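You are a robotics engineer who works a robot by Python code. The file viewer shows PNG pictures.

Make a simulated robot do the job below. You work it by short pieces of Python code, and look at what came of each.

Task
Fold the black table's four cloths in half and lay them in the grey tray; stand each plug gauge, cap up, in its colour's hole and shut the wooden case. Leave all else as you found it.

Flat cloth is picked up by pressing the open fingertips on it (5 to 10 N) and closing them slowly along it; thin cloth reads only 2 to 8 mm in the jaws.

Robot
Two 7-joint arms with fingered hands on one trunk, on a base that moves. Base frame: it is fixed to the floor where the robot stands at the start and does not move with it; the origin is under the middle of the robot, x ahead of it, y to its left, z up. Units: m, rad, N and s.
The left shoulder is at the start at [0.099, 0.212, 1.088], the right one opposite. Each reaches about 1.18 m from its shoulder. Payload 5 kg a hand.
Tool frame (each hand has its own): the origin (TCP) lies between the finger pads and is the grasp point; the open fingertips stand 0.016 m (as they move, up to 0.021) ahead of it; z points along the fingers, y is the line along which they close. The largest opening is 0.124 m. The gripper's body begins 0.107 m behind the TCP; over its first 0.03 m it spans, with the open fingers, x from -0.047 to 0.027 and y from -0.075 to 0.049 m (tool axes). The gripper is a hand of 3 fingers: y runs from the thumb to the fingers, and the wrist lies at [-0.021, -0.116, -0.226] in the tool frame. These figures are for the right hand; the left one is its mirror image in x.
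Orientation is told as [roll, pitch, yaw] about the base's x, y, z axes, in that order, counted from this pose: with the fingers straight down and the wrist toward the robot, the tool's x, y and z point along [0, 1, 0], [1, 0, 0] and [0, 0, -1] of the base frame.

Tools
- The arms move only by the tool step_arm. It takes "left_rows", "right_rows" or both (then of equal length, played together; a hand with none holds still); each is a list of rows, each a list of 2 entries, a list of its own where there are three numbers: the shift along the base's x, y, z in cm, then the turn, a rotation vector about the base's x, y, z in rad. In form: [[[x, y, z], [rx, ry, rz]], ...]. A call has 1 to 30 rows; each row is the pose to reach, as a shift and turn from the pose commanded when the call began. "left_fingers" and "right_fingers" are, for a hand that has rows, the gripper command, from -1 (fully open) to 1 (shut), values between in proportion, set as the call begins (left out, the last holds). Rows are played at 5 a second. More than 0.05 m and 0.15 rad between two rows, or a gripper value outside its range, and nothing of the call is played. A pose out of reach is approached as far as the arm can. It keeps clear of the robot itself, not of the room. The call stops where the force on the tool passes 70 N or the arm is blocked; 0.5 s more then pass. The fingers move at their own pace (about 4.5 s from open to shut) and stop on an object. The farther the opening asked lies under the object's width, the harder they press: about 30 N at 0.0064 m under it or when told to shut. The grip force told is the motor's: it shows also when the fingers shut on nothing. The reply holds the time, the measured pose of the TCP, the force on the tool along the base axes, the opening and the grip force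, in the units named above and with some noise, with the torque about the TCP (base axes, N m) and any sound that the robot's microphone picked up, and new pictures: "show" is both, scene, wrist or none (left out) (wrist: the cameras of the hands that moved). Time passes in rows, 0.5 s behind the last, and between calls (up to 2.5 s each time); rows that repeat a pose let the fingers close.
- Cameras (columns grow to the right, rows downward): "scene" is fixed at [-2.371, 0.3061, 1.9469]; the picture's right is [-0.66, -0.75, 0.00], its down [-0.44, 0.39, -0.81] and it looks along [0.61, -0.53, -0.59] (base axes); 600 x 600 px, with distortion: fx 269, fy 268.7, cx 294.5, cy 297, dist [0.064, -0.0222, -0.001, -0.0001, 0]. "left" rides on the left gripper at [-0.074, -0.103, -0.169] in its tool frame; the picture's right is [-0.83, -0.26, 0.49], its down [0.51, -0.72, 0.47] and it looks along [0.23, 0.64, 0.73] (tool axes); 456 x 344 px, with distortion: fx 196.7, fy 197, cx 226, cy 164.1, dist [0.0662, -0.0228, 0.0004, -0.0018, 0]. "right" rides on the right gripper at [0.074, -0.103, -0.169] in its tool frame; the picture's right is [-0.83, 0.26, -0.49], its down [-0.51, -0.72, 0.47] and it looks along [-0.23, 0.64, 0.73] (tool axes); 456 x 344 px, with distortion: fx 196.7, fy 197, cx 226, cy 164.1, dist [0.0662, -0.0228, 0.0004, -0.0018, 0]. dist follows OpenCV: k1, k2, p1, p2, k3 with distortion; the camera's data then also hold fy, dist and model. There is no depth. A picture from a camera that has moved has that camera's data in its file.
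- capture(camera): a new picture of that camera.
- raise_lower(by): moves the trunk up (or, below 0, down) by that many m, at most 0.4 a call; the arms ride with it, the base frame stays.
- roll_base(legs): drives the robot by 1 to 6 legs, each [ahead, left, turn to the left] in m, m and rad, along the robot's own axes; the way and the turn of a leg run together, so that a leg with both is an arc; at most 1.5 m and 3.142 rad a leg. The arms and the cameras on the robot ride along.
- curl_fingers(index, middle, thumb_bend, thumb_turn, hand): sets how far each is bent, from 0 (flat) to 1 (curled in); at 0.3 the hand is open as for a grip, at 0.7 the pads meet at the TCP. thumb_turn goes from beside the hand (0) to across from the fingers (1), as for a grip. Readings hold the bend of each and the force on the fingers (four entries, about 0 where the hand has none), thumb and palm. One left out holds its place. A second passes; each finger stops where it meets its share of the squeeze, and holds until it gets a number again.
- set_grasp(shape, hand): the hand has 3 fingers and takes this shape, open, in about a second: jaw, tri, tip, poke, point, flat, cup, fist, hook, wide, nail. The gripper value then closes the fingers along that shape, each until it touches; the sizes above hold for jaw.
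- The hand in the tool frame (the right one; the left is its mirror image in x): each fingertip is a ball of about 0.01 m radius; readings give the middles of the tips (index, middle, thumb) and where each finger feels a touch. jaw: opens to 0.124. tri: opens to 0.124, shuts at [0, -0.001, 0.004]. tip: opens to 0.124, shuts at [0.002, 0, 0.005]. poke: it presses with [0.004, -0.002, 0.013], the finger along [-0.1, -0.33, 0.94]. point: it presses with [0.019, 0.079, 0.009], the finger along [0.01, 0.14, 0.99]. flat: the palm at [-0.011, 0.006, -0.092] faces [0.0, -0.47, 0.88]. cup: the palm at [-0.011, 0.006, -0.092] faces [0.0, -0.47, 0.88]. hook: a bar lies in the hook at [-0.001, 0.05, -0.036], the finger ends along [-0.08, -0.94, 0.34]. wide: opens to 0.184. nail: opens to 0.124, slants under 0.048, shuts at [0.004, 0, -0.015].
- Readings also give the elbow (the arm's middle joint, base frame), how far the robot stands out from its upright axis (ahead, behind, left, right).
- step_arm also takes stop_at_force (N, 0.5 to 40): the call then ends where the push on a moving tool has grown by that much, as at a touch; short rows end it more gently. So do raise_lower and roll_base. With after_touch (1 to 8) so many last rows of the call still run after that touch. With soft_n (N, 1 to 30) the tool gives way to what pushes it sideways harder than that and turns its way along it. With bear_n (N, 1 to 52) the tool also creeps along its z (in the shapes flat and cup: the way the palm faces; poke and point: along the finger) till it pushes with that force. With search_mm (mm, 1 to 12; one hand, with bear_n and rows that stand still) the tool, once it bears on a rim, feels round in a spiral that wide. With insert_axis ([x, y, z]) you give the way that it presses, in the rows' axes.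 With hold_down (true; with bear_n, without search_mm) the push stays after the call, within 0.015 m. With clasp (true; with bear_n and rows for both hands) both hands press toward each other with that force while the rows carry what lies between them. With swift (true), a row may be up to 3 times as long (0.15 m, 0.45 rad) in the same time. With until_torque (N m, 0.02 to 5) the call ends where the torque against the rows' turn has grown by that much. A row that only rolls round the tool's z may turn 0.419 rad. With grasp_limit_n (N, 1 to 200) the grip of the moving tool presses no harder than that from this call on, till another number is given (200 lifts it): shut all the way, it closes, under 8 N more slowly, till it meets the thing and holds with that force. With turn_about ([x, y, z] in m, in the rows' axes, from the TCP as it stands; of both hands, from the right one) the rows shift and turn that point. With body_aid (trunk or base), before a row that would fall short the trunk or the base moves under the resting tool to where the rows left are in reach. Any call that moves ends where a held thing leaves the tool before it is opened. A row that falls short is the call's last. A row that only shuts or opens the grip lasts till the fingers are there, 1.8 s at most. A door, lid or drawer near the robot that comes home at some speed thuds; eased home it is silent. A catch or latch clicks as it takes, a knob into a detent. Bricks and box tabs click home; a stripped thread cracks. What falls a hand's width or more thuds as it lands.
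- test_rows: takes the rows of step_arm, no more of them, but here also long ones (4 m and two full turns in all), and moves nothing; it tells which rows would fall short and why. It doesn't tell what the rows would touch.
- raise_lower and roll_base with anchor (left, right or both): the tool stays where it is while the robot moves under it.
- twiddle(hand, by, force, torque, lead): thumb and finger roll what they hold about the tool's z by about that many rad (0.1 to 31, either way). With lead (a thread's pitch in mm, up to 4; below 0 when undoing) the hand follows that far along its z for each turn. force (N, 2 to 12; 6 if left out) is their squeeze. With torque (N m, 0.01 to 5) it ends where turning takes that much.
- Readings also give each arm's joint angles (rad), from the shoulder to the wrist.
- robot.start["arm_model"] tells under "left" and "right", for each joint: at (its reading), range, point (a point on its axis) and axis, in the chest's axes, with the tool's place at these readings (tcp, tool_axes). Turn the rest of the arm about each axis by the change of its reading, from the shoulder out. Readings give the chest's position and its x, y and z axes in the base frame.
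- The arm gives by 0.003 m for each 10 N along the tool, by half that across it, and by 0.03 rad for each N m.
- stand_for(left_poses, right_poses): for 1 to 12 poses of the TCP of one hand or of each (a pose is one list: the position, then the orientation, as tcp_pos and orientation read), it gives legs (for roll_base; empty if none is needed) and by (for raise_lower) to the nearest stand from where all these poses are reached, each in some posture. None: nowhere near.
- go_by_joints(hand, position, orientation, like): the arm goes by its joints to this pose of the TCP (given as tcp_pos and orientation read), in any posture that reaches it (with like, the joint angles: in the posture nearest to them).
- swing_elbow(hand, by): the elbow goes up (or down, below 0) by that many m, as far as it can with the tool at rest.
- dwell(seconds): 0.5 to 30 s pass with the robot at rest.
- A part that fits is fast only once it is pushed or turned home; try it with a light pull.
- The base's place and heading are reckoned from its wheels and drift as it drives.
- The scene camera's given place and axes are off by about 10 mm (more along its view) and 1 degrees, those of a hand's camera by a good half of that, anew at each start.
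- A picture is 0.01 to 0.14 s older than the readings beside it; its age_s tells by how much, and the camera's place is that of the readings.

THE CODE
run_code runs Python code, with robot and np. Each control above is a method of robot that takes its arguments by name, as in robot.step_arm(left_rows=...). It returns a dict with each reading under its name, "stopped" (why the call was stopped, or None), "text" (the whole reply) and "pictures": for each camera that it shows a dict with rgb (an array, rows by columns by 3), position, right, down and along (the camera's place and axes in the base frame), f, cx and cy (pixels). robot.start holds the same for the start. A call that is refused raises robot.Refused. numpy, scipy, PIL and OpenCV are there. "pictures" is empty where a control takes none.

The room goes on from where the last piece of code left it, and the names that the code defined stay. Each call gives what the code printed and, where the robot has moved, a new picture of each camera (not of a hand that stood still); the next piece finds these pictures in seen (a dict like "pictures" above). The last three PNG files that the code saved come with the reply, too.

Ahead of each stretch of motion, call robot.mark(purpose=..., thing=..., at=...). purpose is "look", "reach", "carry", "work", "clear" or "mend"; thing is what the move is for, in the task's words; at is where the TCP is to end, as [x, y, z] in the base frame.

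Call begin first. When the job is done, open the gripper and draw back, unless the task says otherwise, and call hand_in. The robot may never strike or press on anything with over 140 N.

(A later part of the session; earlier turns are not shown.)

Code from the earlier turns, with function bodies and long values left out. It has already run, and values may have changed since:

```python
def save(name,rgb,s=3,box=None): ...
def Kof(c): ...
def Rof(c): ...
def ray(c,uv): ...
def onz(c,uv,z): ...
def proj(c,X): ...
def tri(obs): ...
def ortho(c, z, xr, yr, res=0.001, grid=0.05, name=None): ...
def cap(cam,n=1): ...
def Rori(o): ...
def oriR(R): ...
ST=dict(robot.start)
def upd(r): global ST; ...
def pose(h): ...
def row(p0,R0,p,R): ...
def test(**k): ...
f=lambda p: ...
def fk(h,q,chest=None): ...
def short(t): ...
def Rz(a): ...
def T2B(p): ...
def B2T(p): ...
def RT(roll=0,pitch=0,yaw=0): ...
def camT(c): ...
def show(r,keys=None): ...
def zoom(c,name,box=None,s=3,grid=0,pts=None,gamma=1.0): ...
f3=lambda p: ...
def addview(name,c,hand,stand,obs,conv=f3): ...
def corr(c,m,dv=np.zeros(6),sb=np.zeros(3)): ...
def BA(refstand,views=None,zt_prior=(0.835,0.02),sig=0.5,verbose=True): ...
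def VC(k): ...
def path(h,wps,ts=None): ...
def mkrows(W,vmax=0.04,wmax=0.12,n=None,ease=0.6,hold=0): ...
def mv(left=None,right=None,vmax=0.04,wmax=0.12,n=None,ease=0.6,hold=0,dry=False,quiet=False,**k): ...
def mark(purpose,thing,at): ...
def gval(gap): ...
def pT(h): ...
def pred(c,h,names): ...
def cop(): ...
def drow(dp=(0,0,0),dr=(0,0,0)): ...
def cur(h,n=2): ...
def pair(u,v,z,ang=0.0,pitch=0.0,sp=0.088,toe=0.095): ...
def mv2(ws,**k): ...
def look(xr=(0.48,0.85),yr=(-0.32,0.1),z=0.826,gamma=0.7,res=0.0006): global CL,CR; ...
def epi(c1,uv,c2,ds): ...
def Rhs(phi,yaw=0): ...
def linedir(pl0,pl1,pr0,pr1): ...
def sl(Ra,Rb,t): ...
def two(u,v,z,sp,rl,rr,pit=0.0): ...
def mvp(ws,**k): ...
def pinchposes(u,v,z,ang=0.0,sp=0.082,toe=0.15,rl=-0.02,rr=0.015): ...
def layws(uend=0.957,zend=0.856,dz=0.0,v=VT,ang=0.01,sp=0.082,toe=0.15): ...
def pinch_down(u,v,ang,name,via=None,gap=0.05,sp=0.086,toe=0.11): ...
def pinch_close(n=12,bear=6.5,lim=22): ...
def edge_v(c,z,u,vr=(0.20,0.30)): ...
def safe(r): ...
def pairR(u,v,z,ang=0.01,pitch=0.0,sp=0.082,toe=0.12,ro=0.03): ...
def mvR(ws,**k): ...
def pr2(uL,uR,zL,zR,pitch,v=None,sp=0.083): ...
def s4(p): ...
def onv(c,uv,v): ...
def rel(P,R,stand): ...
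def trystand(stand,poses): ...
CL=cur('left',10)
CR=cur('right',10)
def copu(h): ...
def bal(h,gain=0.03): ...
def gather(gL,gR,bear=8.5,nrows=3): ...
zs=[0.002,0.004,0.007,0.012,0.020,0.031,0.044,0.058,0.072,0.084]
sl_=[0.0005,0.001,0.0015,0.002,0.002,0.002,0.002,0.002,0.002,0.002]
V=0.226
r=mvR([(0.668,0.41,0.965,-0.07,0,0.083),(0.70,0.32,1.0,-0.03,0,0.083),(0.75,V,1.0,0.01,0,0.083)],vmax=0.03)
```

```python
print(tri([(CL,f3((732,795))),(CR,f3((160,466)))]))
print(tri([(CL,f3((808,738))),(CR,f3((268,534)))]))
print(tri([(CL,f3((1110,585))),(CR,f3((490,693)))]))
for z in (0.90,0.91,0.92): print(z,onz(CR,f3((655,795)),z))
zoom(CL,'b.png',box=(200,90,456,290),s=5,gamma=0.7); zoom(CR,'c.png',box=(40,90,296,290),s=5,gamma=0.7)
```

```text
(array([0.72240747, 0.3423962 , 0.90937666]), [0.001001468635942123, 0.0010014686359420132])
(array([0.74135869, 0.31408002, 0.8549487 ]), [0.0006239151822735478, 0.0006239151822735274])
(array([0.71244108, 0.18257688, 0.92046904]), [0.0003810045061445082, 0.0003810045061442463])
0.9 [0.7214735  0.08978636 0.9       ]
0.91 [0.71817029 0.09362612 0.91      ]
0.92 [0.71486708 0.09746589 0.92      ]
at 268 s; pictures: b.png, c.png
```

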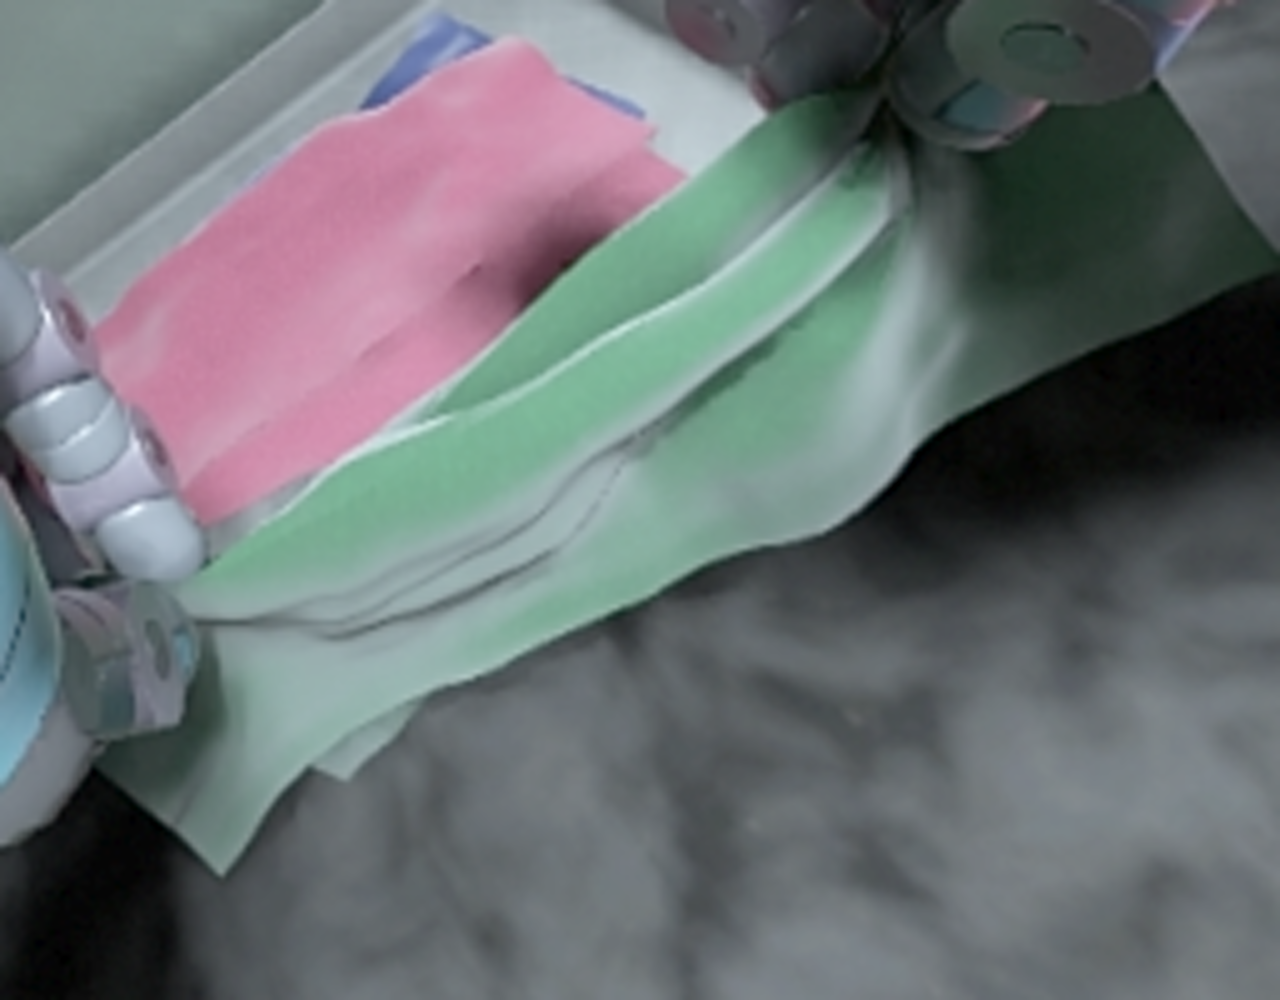

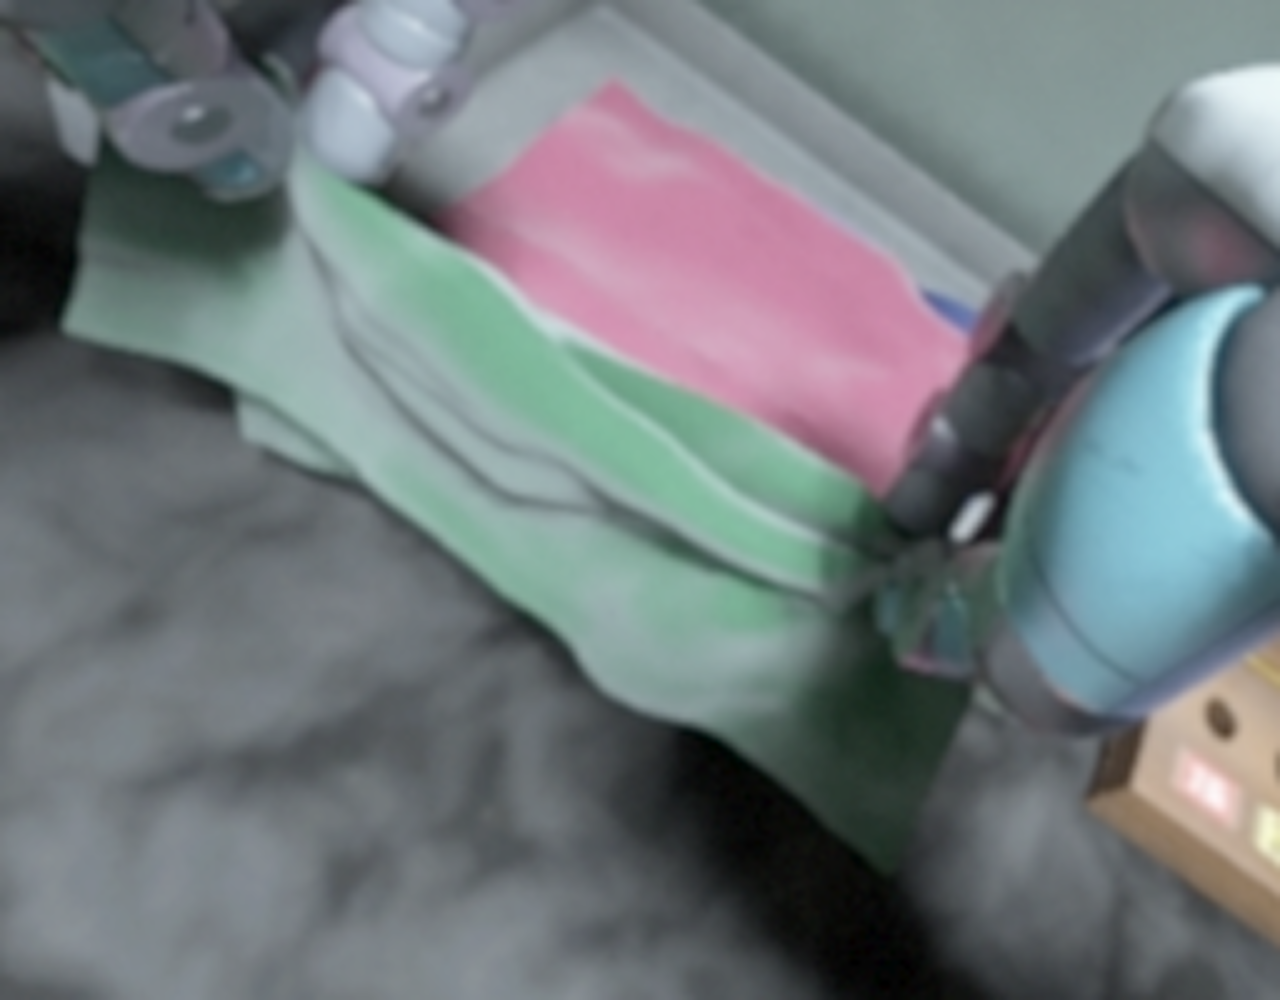

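```python
V=0.231
W=[pr2(0.80,0.795,1.006,1.002,0),pr2(0.848,0.835,0.995,0.985,0),pr2(0.868,0.853,0.967,0.957,0),pr2(0.884,0.874,0.937,0.930,0)]
r=mv(left=[w[0] for w in W],right=[w[1] for w in W],vmax=0.022); safe(r)
look((0.75,1.05),(0.03,0.42),z=0.845,res=0.0005)
```

```text
t 270.4 stopped: None
left T [0.8838 0.3142 0.9379] ori [-0.026 -0.004 -0.115] F [-0.   0.2 -0.1] gap 0.0067 grip 15.0 ff [0.0, 0.1, 0.0, 0.1, 0.1, 0.1] elbow [0.5  0.7  1.13]
right T [0.8738 0.1477 0.9302] ori [ 0.03  -0.002  0.122] F [-0.   0.4 -0.1] gap 0.0082 grip 14.8 ff [0.0, 0.1, 0.1, 0.0, 0.0, 0.0] elbow [ 0.5  -0.24  1.05]
base T [-0.003  0.242] 0.0147
  > left joints allow a turn about the tool's z of: [2.443, -2.618]
  > right joints allow a turn about the tool's z of: [0.873, -3.142]
at 271 s; pictures: scene, right, left, a.png, b.png, c.png
```

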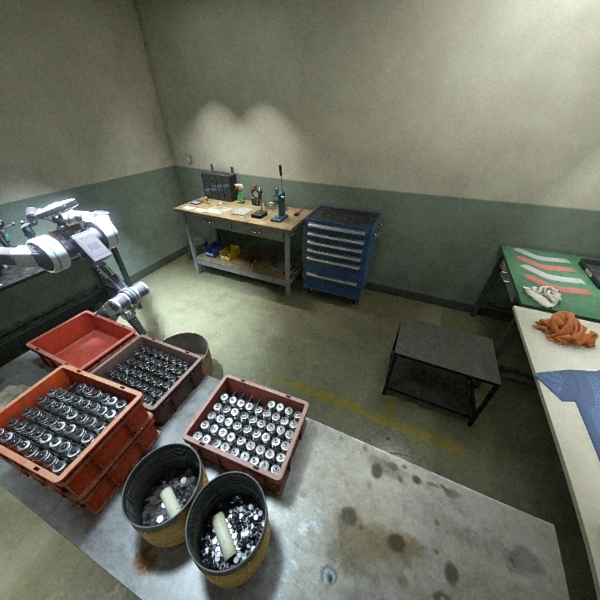

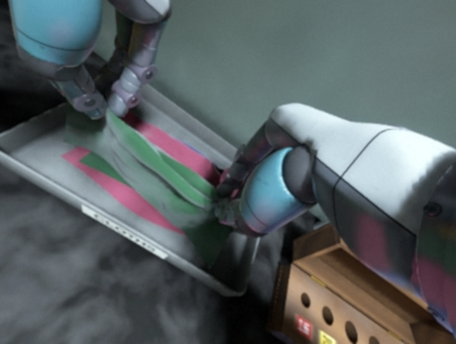

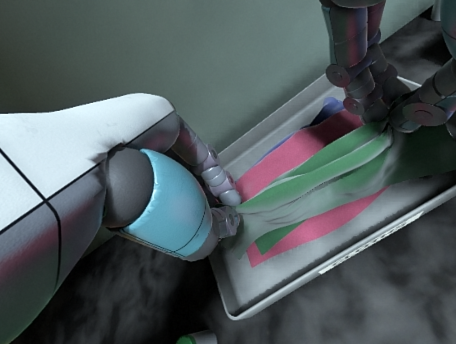

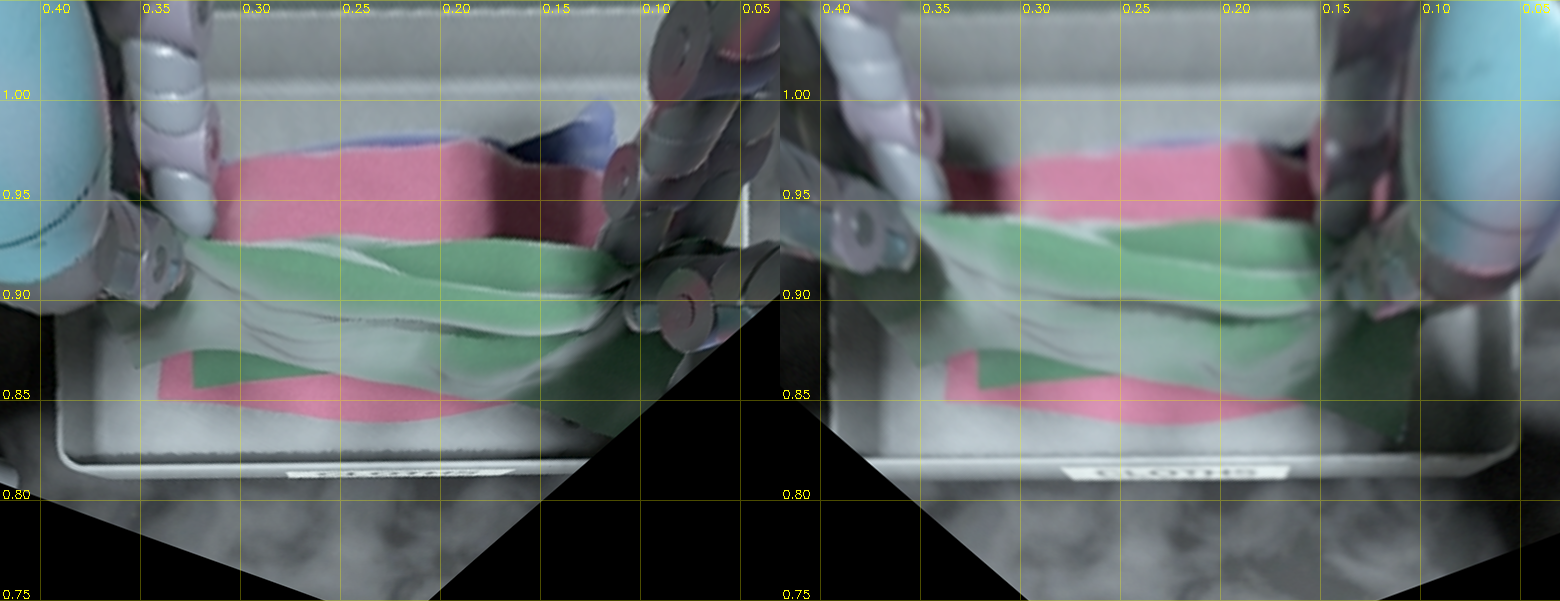

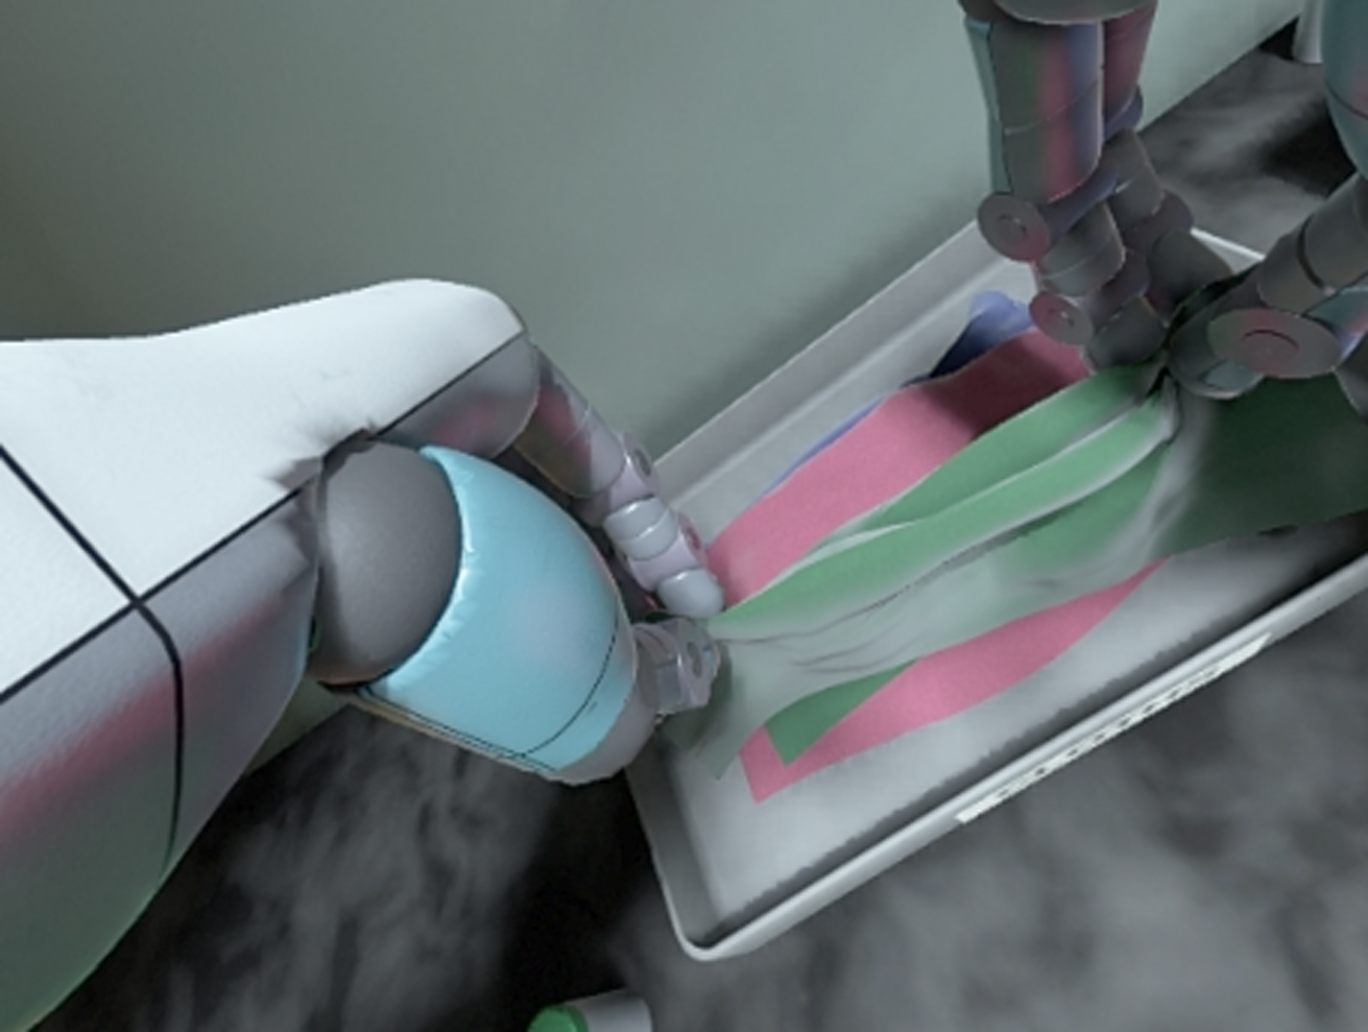

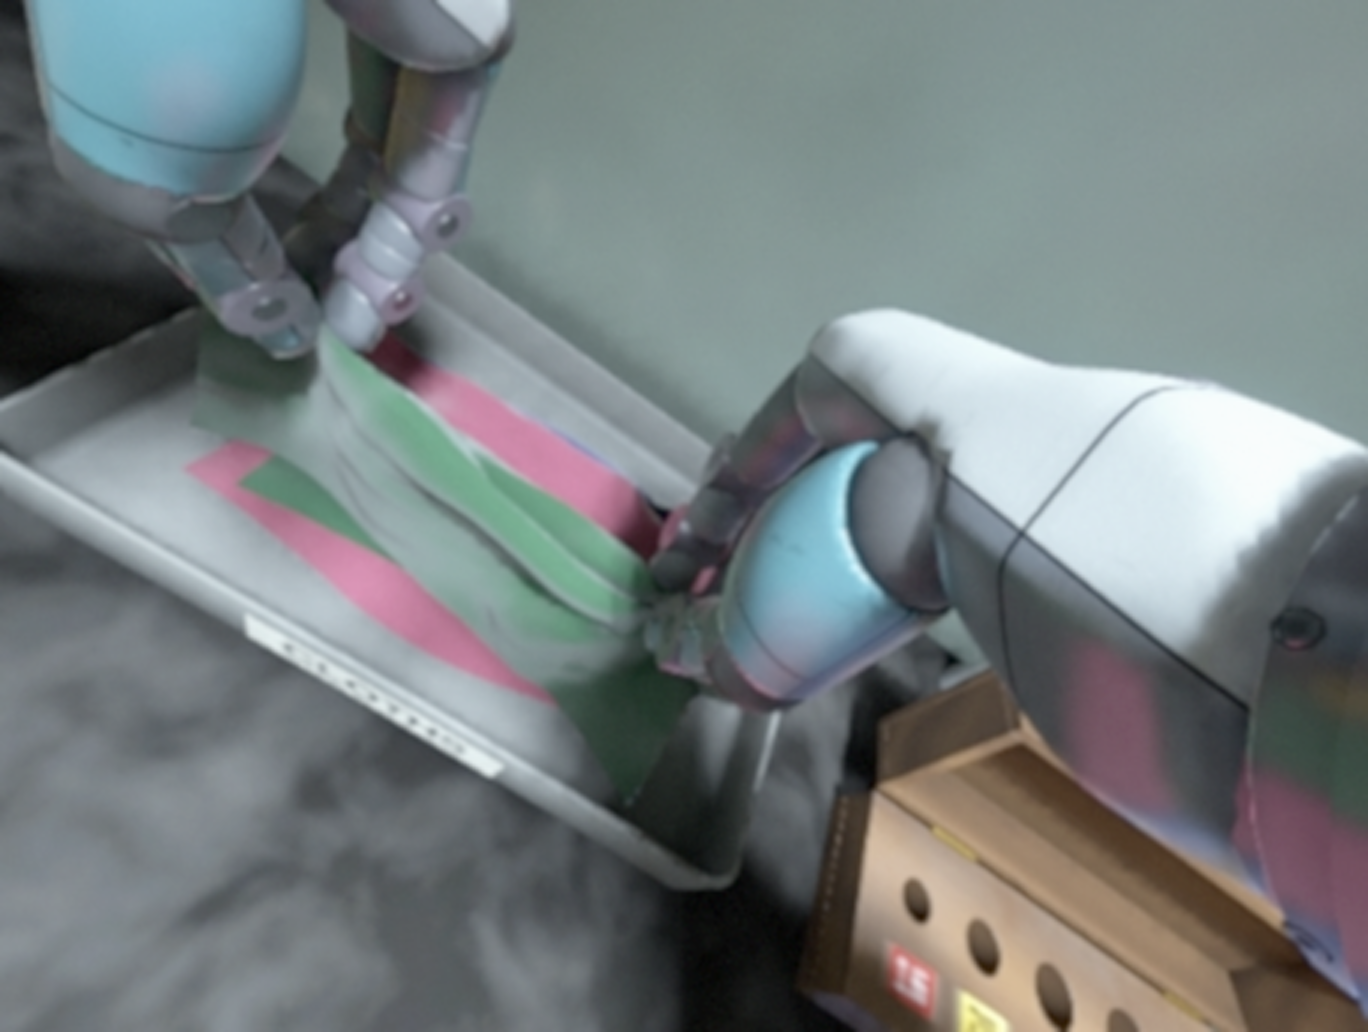

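```python
W=[pr2(0.878,0.882,0.922,0.918,0),pr2(0.903,0.912,0.900,0.897,-0.02),pr2(0.928,0.938,0.879,0.877,-0.04)]
r=mv(left=[w[0] for w in W],right=[w[1] for w in W],vmax=0.018); safe(r)
look((0.75,1.05),(0.03,0.42),z=0.84,res=0.0005)
```

```text
t 272.5 stopped: None
left T [0.928  0.3135 0.8789] ori [-0.028 -0.04  -0.124] F [0.5 0.3 0. ] gap 0.0067 grip 15.4 ff [0.0, 0.0, 0.0, 0.0, 0.1, 0.0] elbow [0.51 0.69 1.1 ]
right T [0.9375 0.1481 0.8766] ori [ 0.028 -0.044  0.122] F [0.1 0.4 0. ] gap 0.0082 grip 15.6 ff [0.0, 0.1, 0.0, 0.0, 0.0, 0.0] elbow [ 0.51 -0.21  1.03]
base T [-0.003  0.242] 0.0147
  > left joints allow a turn about the tool's z of: [2.094, -2.443]
  > right joints allow a turn about the tool's z of: [2.443, -2.094]
at 273 s; pictures: scene, right, left, a.png, b.png, c.png
```

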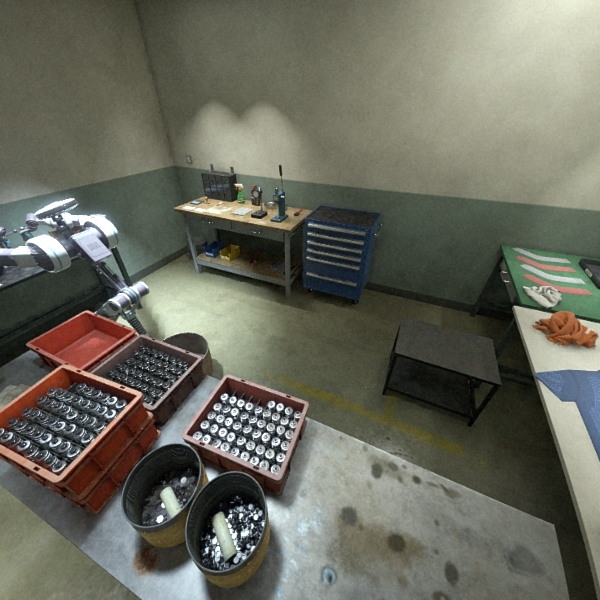

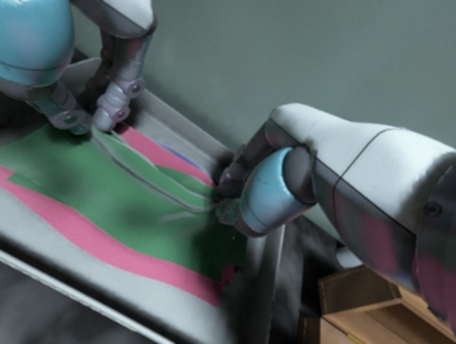

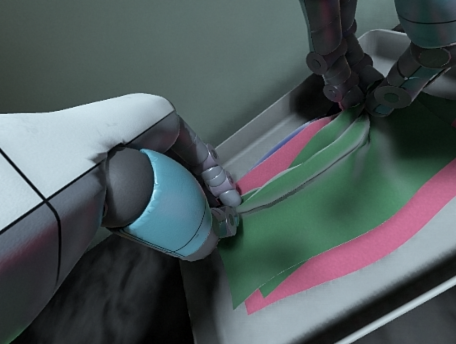

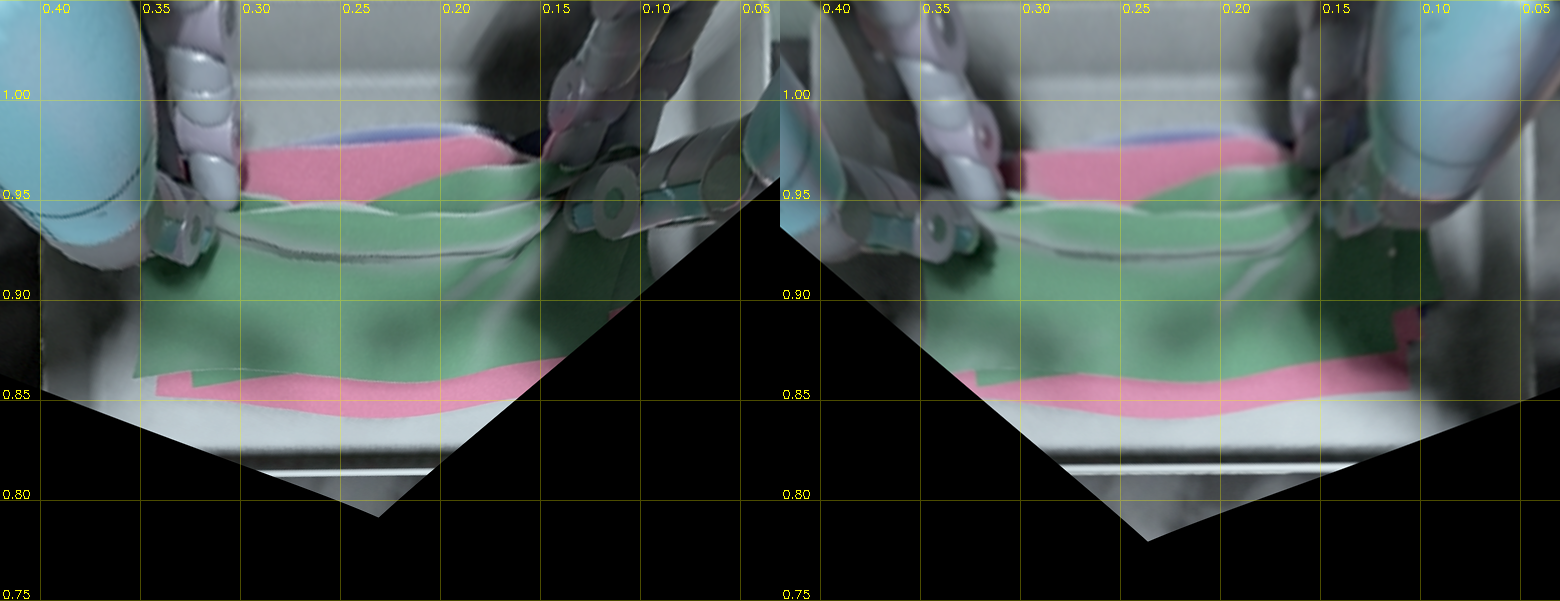

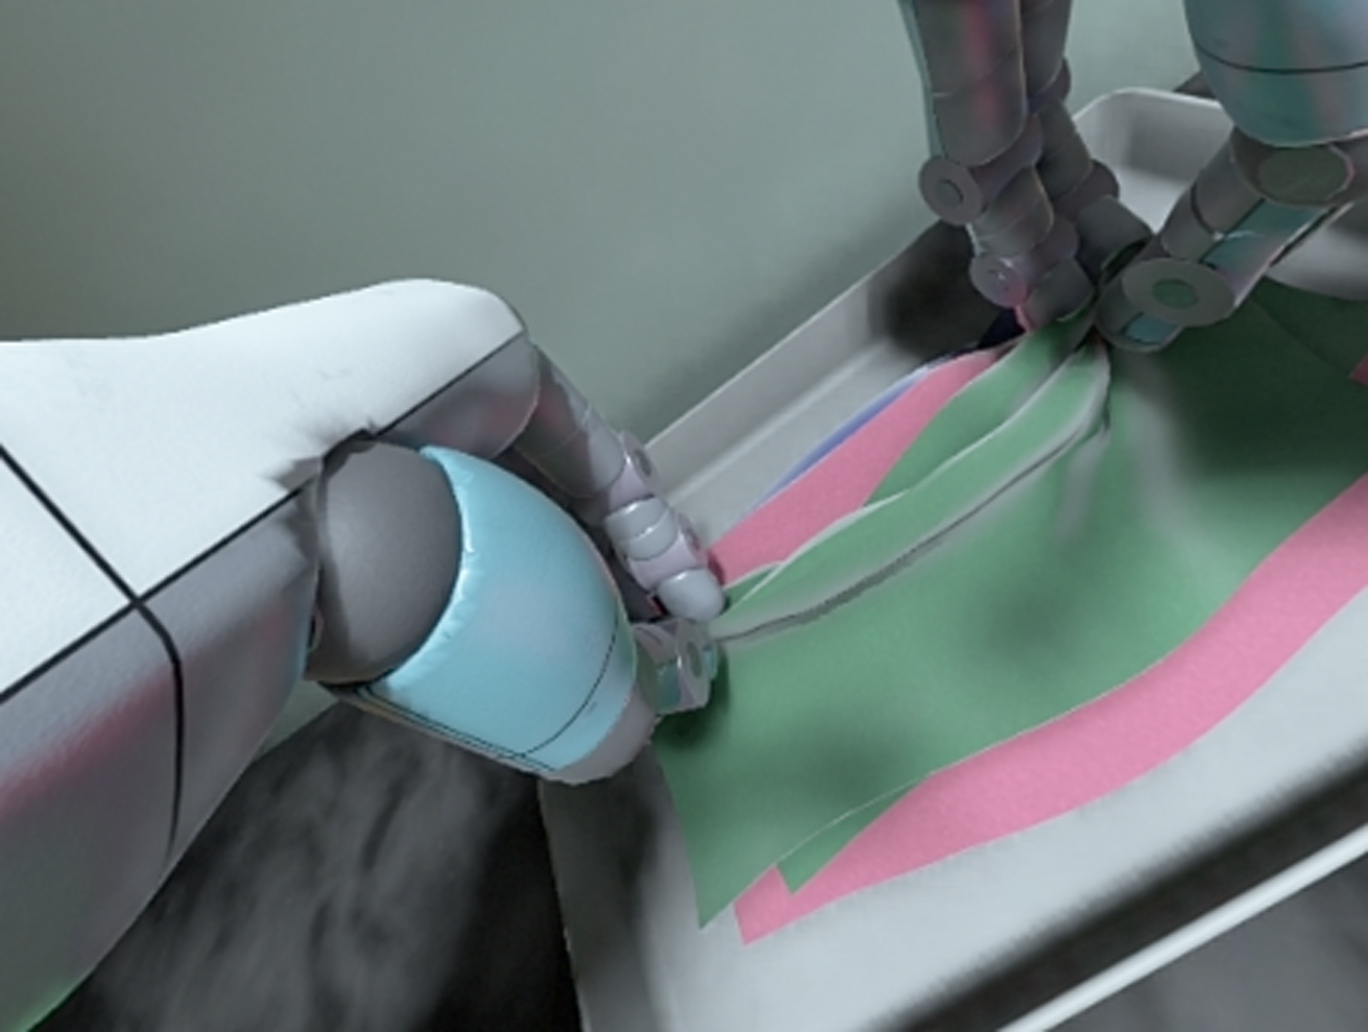

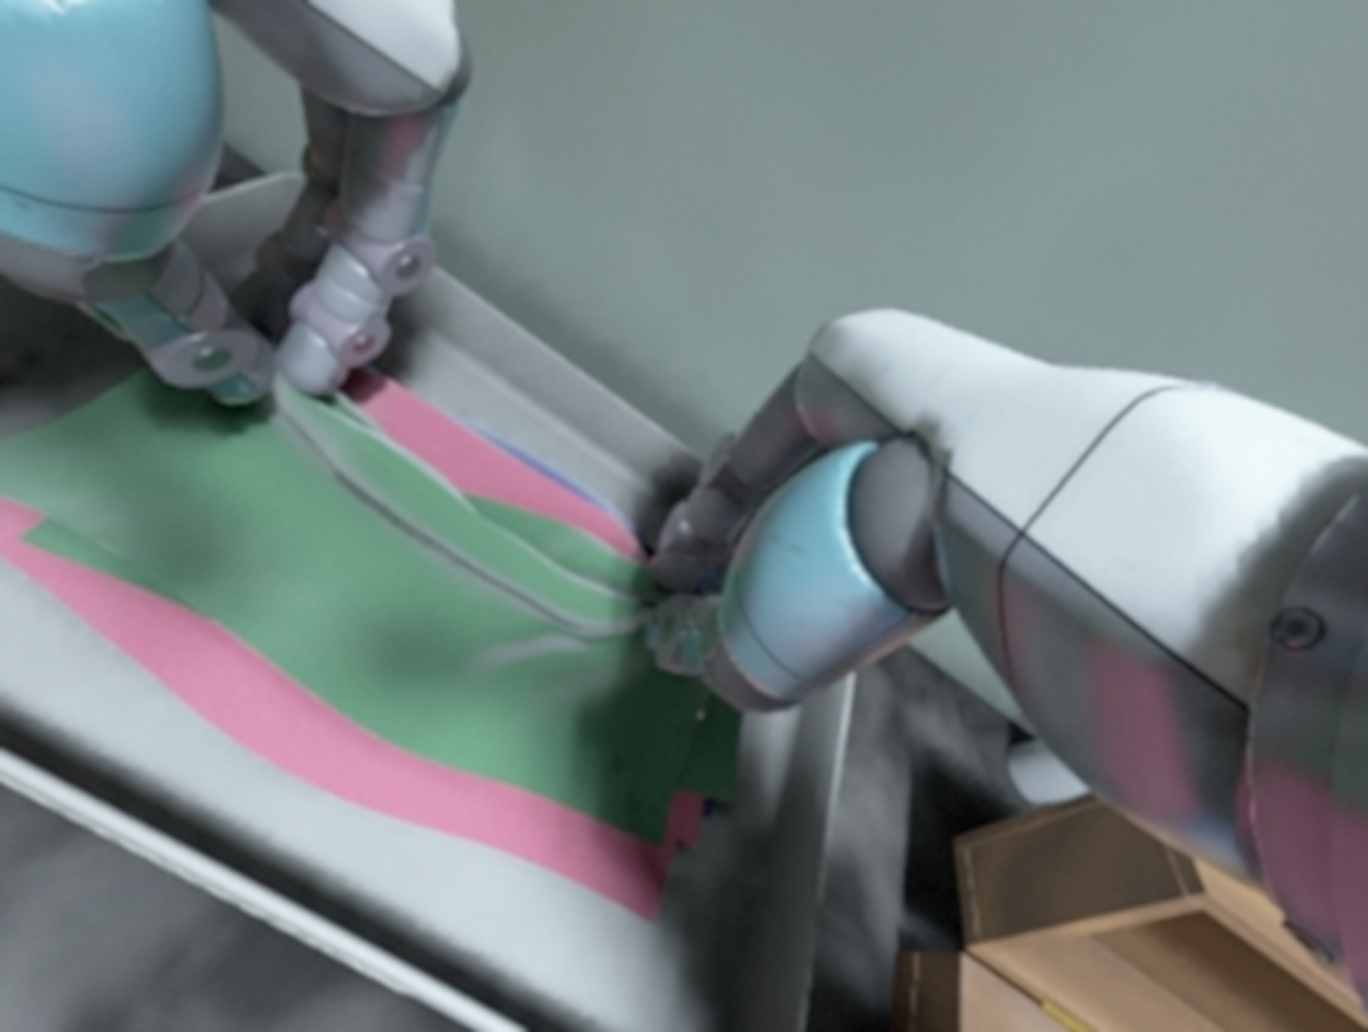

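```python
def LR(L,R,pitch=0.0):
    a,b=pairR(0,0,0,0,pitch,0.083); return (np.array(L,float),a[1]),(np.array(R,float),b[1])
mark('mend','green cloth',(0.868,0.312,0.992))
W=[LR((0.905,0.313,0.93),(0.90,0.149,0.925)),LR((0.866,0.312,0.995),(0.838,0.155,0.953))]
r=mv(left=[w[0] for w in W],right=[w[1] for w in W],vmax=0.022); safe(r)
look((0.75,1.05),(0.03,0.42),z=0.845,res=0.0005)
```

```text
t 274.8 stopped: None
left T [0.8664 0.3128 0.9947] ori [-0.03  -0.005 -0.115] F [ 0.6  0.3 -0.4] gap 0.0067 grip 14.8 ff [0.1, 0.1, 0.0, 0.0, 0.0, 0.0] elbow [0.49 0.71 1.16]
right T [0.8388 0.1546 0.953 ] ori [ 0.025 -0.006  0.121] F [ 0.2  0.4 -0.2] gap 0.0082 grip 15.6 ff [0.1, 0.0, 0.1, 0.0, 0.1, 0.1] elbow [ 0.49 -0.25  1.06]
base T [-0.003  0.242] 0.0147
  > left joints allow a turn about the tool's z of: [2.443, -2.618]
  > right joints allow a turn about the tool's z of: [0.698, -3.491]
at 275 s; pictures: scene, right, left, a.png, b.png, c.png
```

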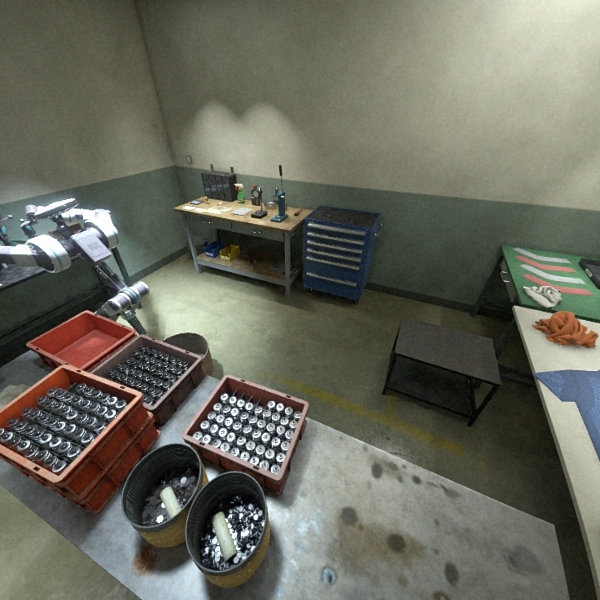

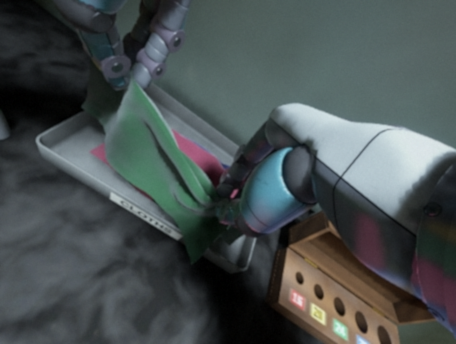

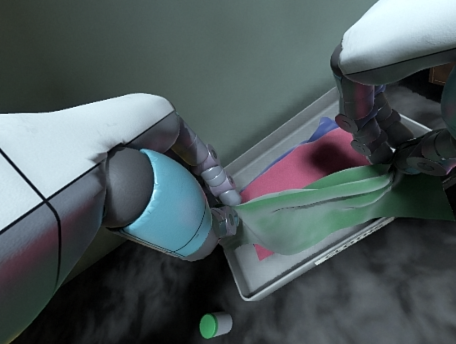

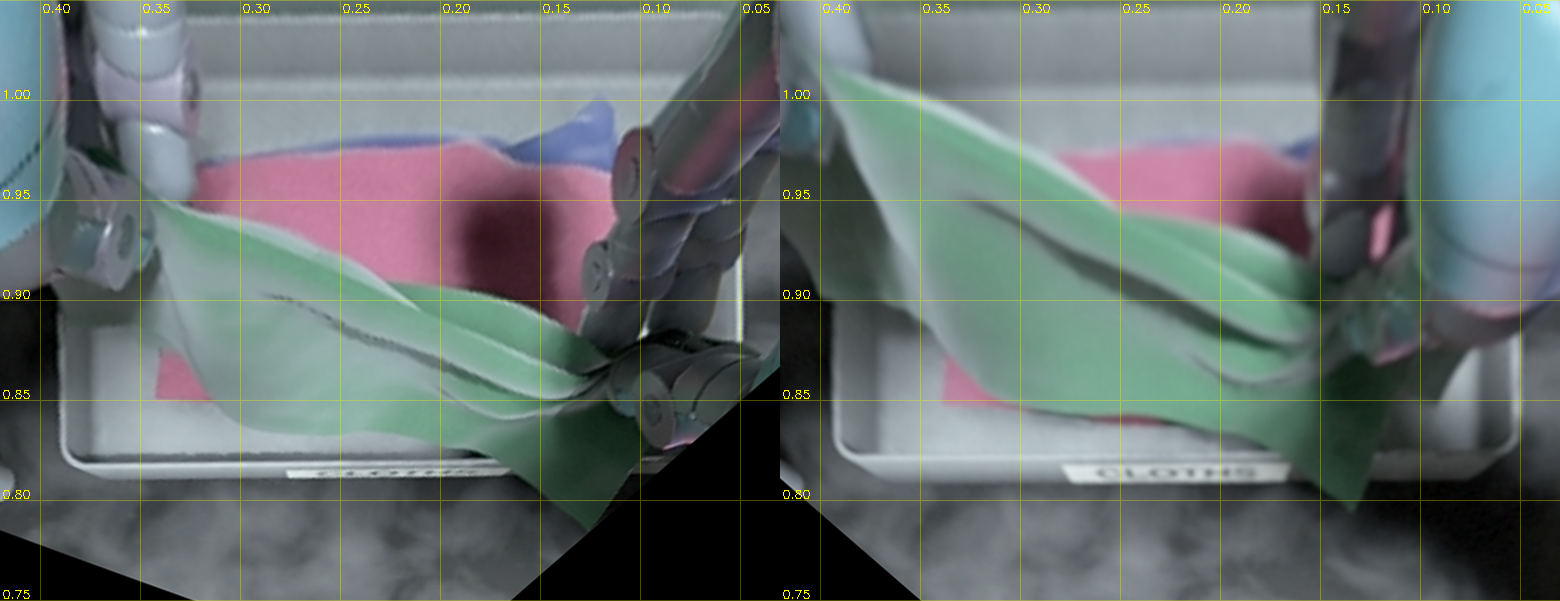

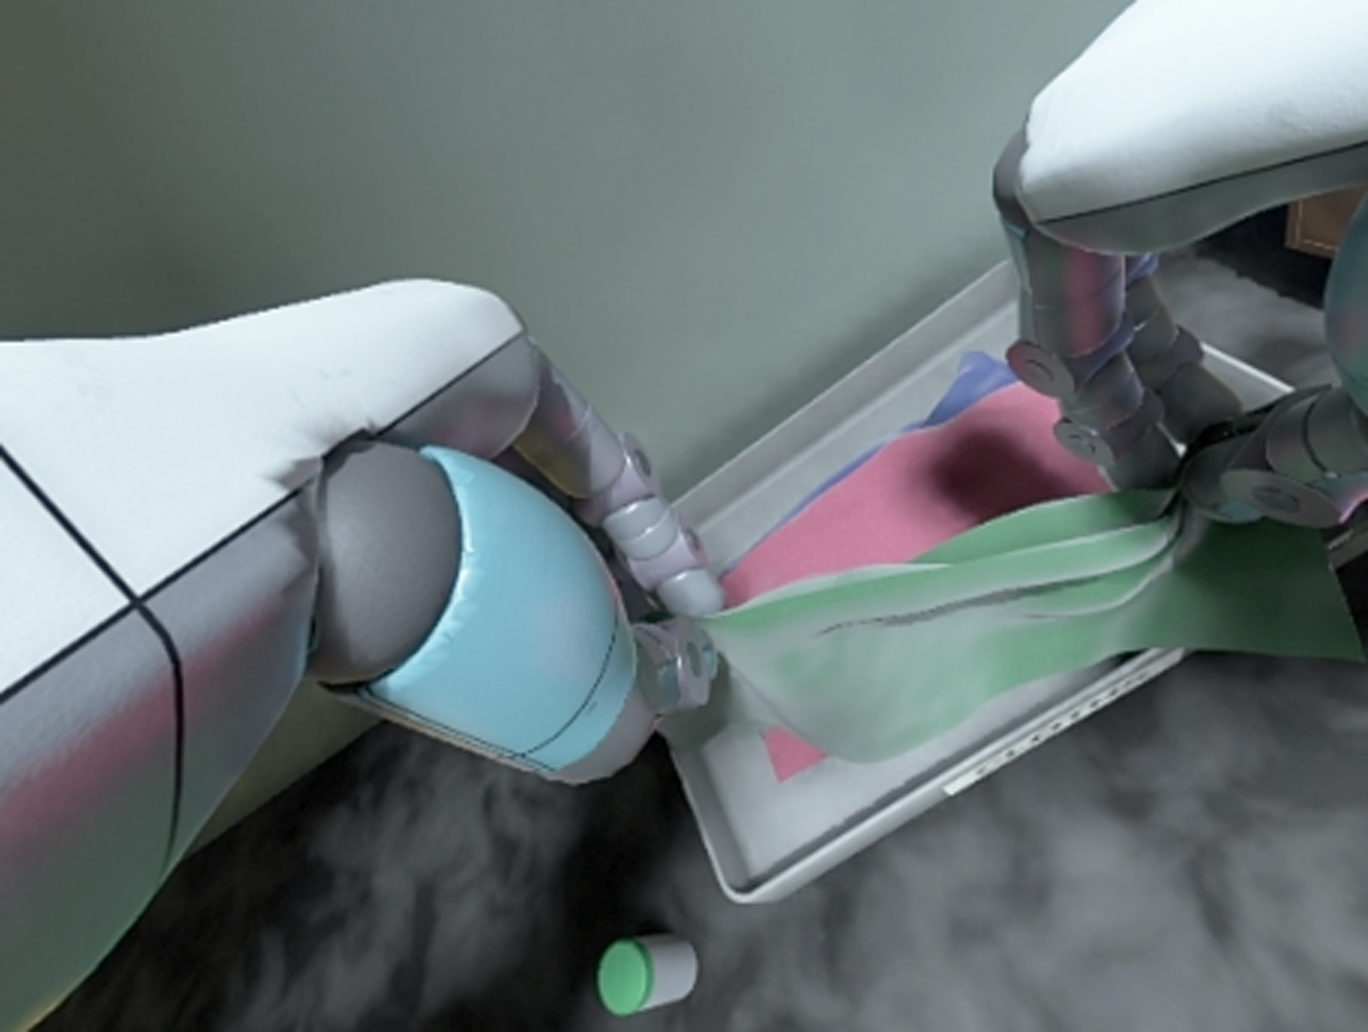

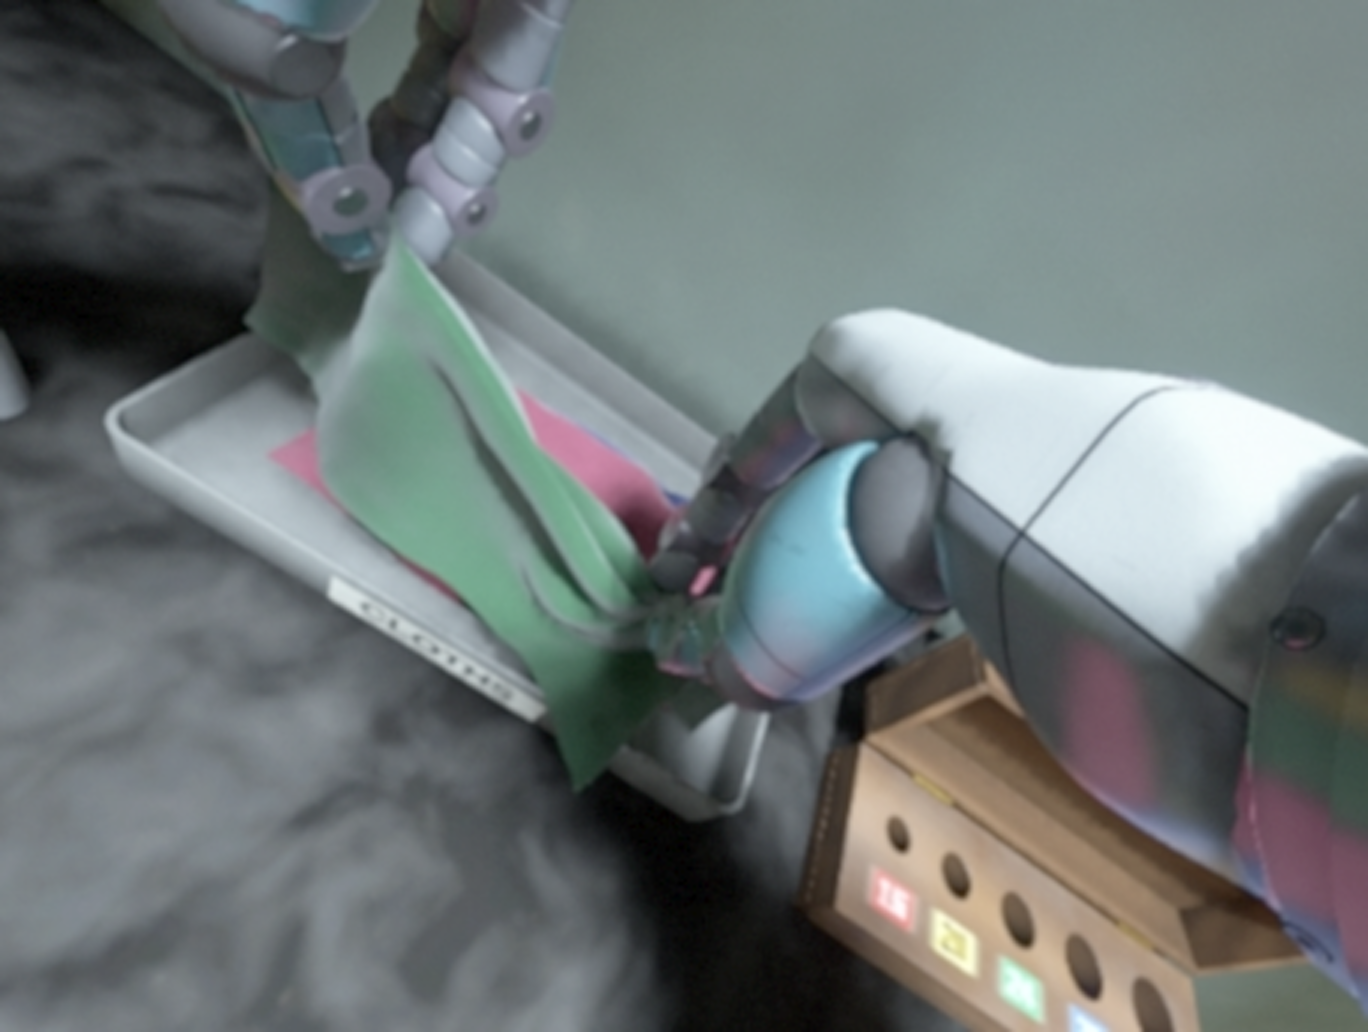

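```python
CGG=[CL,CR]
mark('work','green cloth',(0.926,0.311,0.879))
W=[LR((0.868,0.328,0.972),(0.840,0.170,0.930)),LR((0.880,0.318,0.924),(0.866,0.154,0.914)),LR((0.902,0.311,0.899),(0.903,0.146,0.897),-0.02),LR((0.924,0.311,0.879),(0.930,0.146,0.877),-0.04)]
r=mv(left=[w[0] for w in W],right=[w[1] for w in W],vmax=0.018); safe(r)
look((0.75,1.05),(0.03,0.42),z=0.84,res=0.0005)
```

```text
t 278.2 stopped: None
left T [0.9244 0.3106 0.8799] ori [-0.019 -0.04  -0.123] F [-0.   0.1  0.2] gap 0.0067 grip 14.7 ff [0.0, 0.0, 0.0, 0.1, 0.0, 0.0] elbow [0.51 0.69 1.1 ]
right T [0.9299 0.1466 0.877 ] ori [ 0.028 -0.04   0.122] F [-0.   0.4 -0.3] gap 0.0082 grip 14.9 ff [0.0, 0.1, 0.1, 0.0, 0.0, 0.1] elbow [ 0.51 -0.22  1.03]
base T [-0.003  0.242] 0.0147
  > left joints allow a turn about the tool's z of: [2.269, -2.443]
  > right joints allow a turn about the tool's z of: [2.443, -2.269]
at 278 s; pictures: scene, right, left, a.png, b.png, c.png
```

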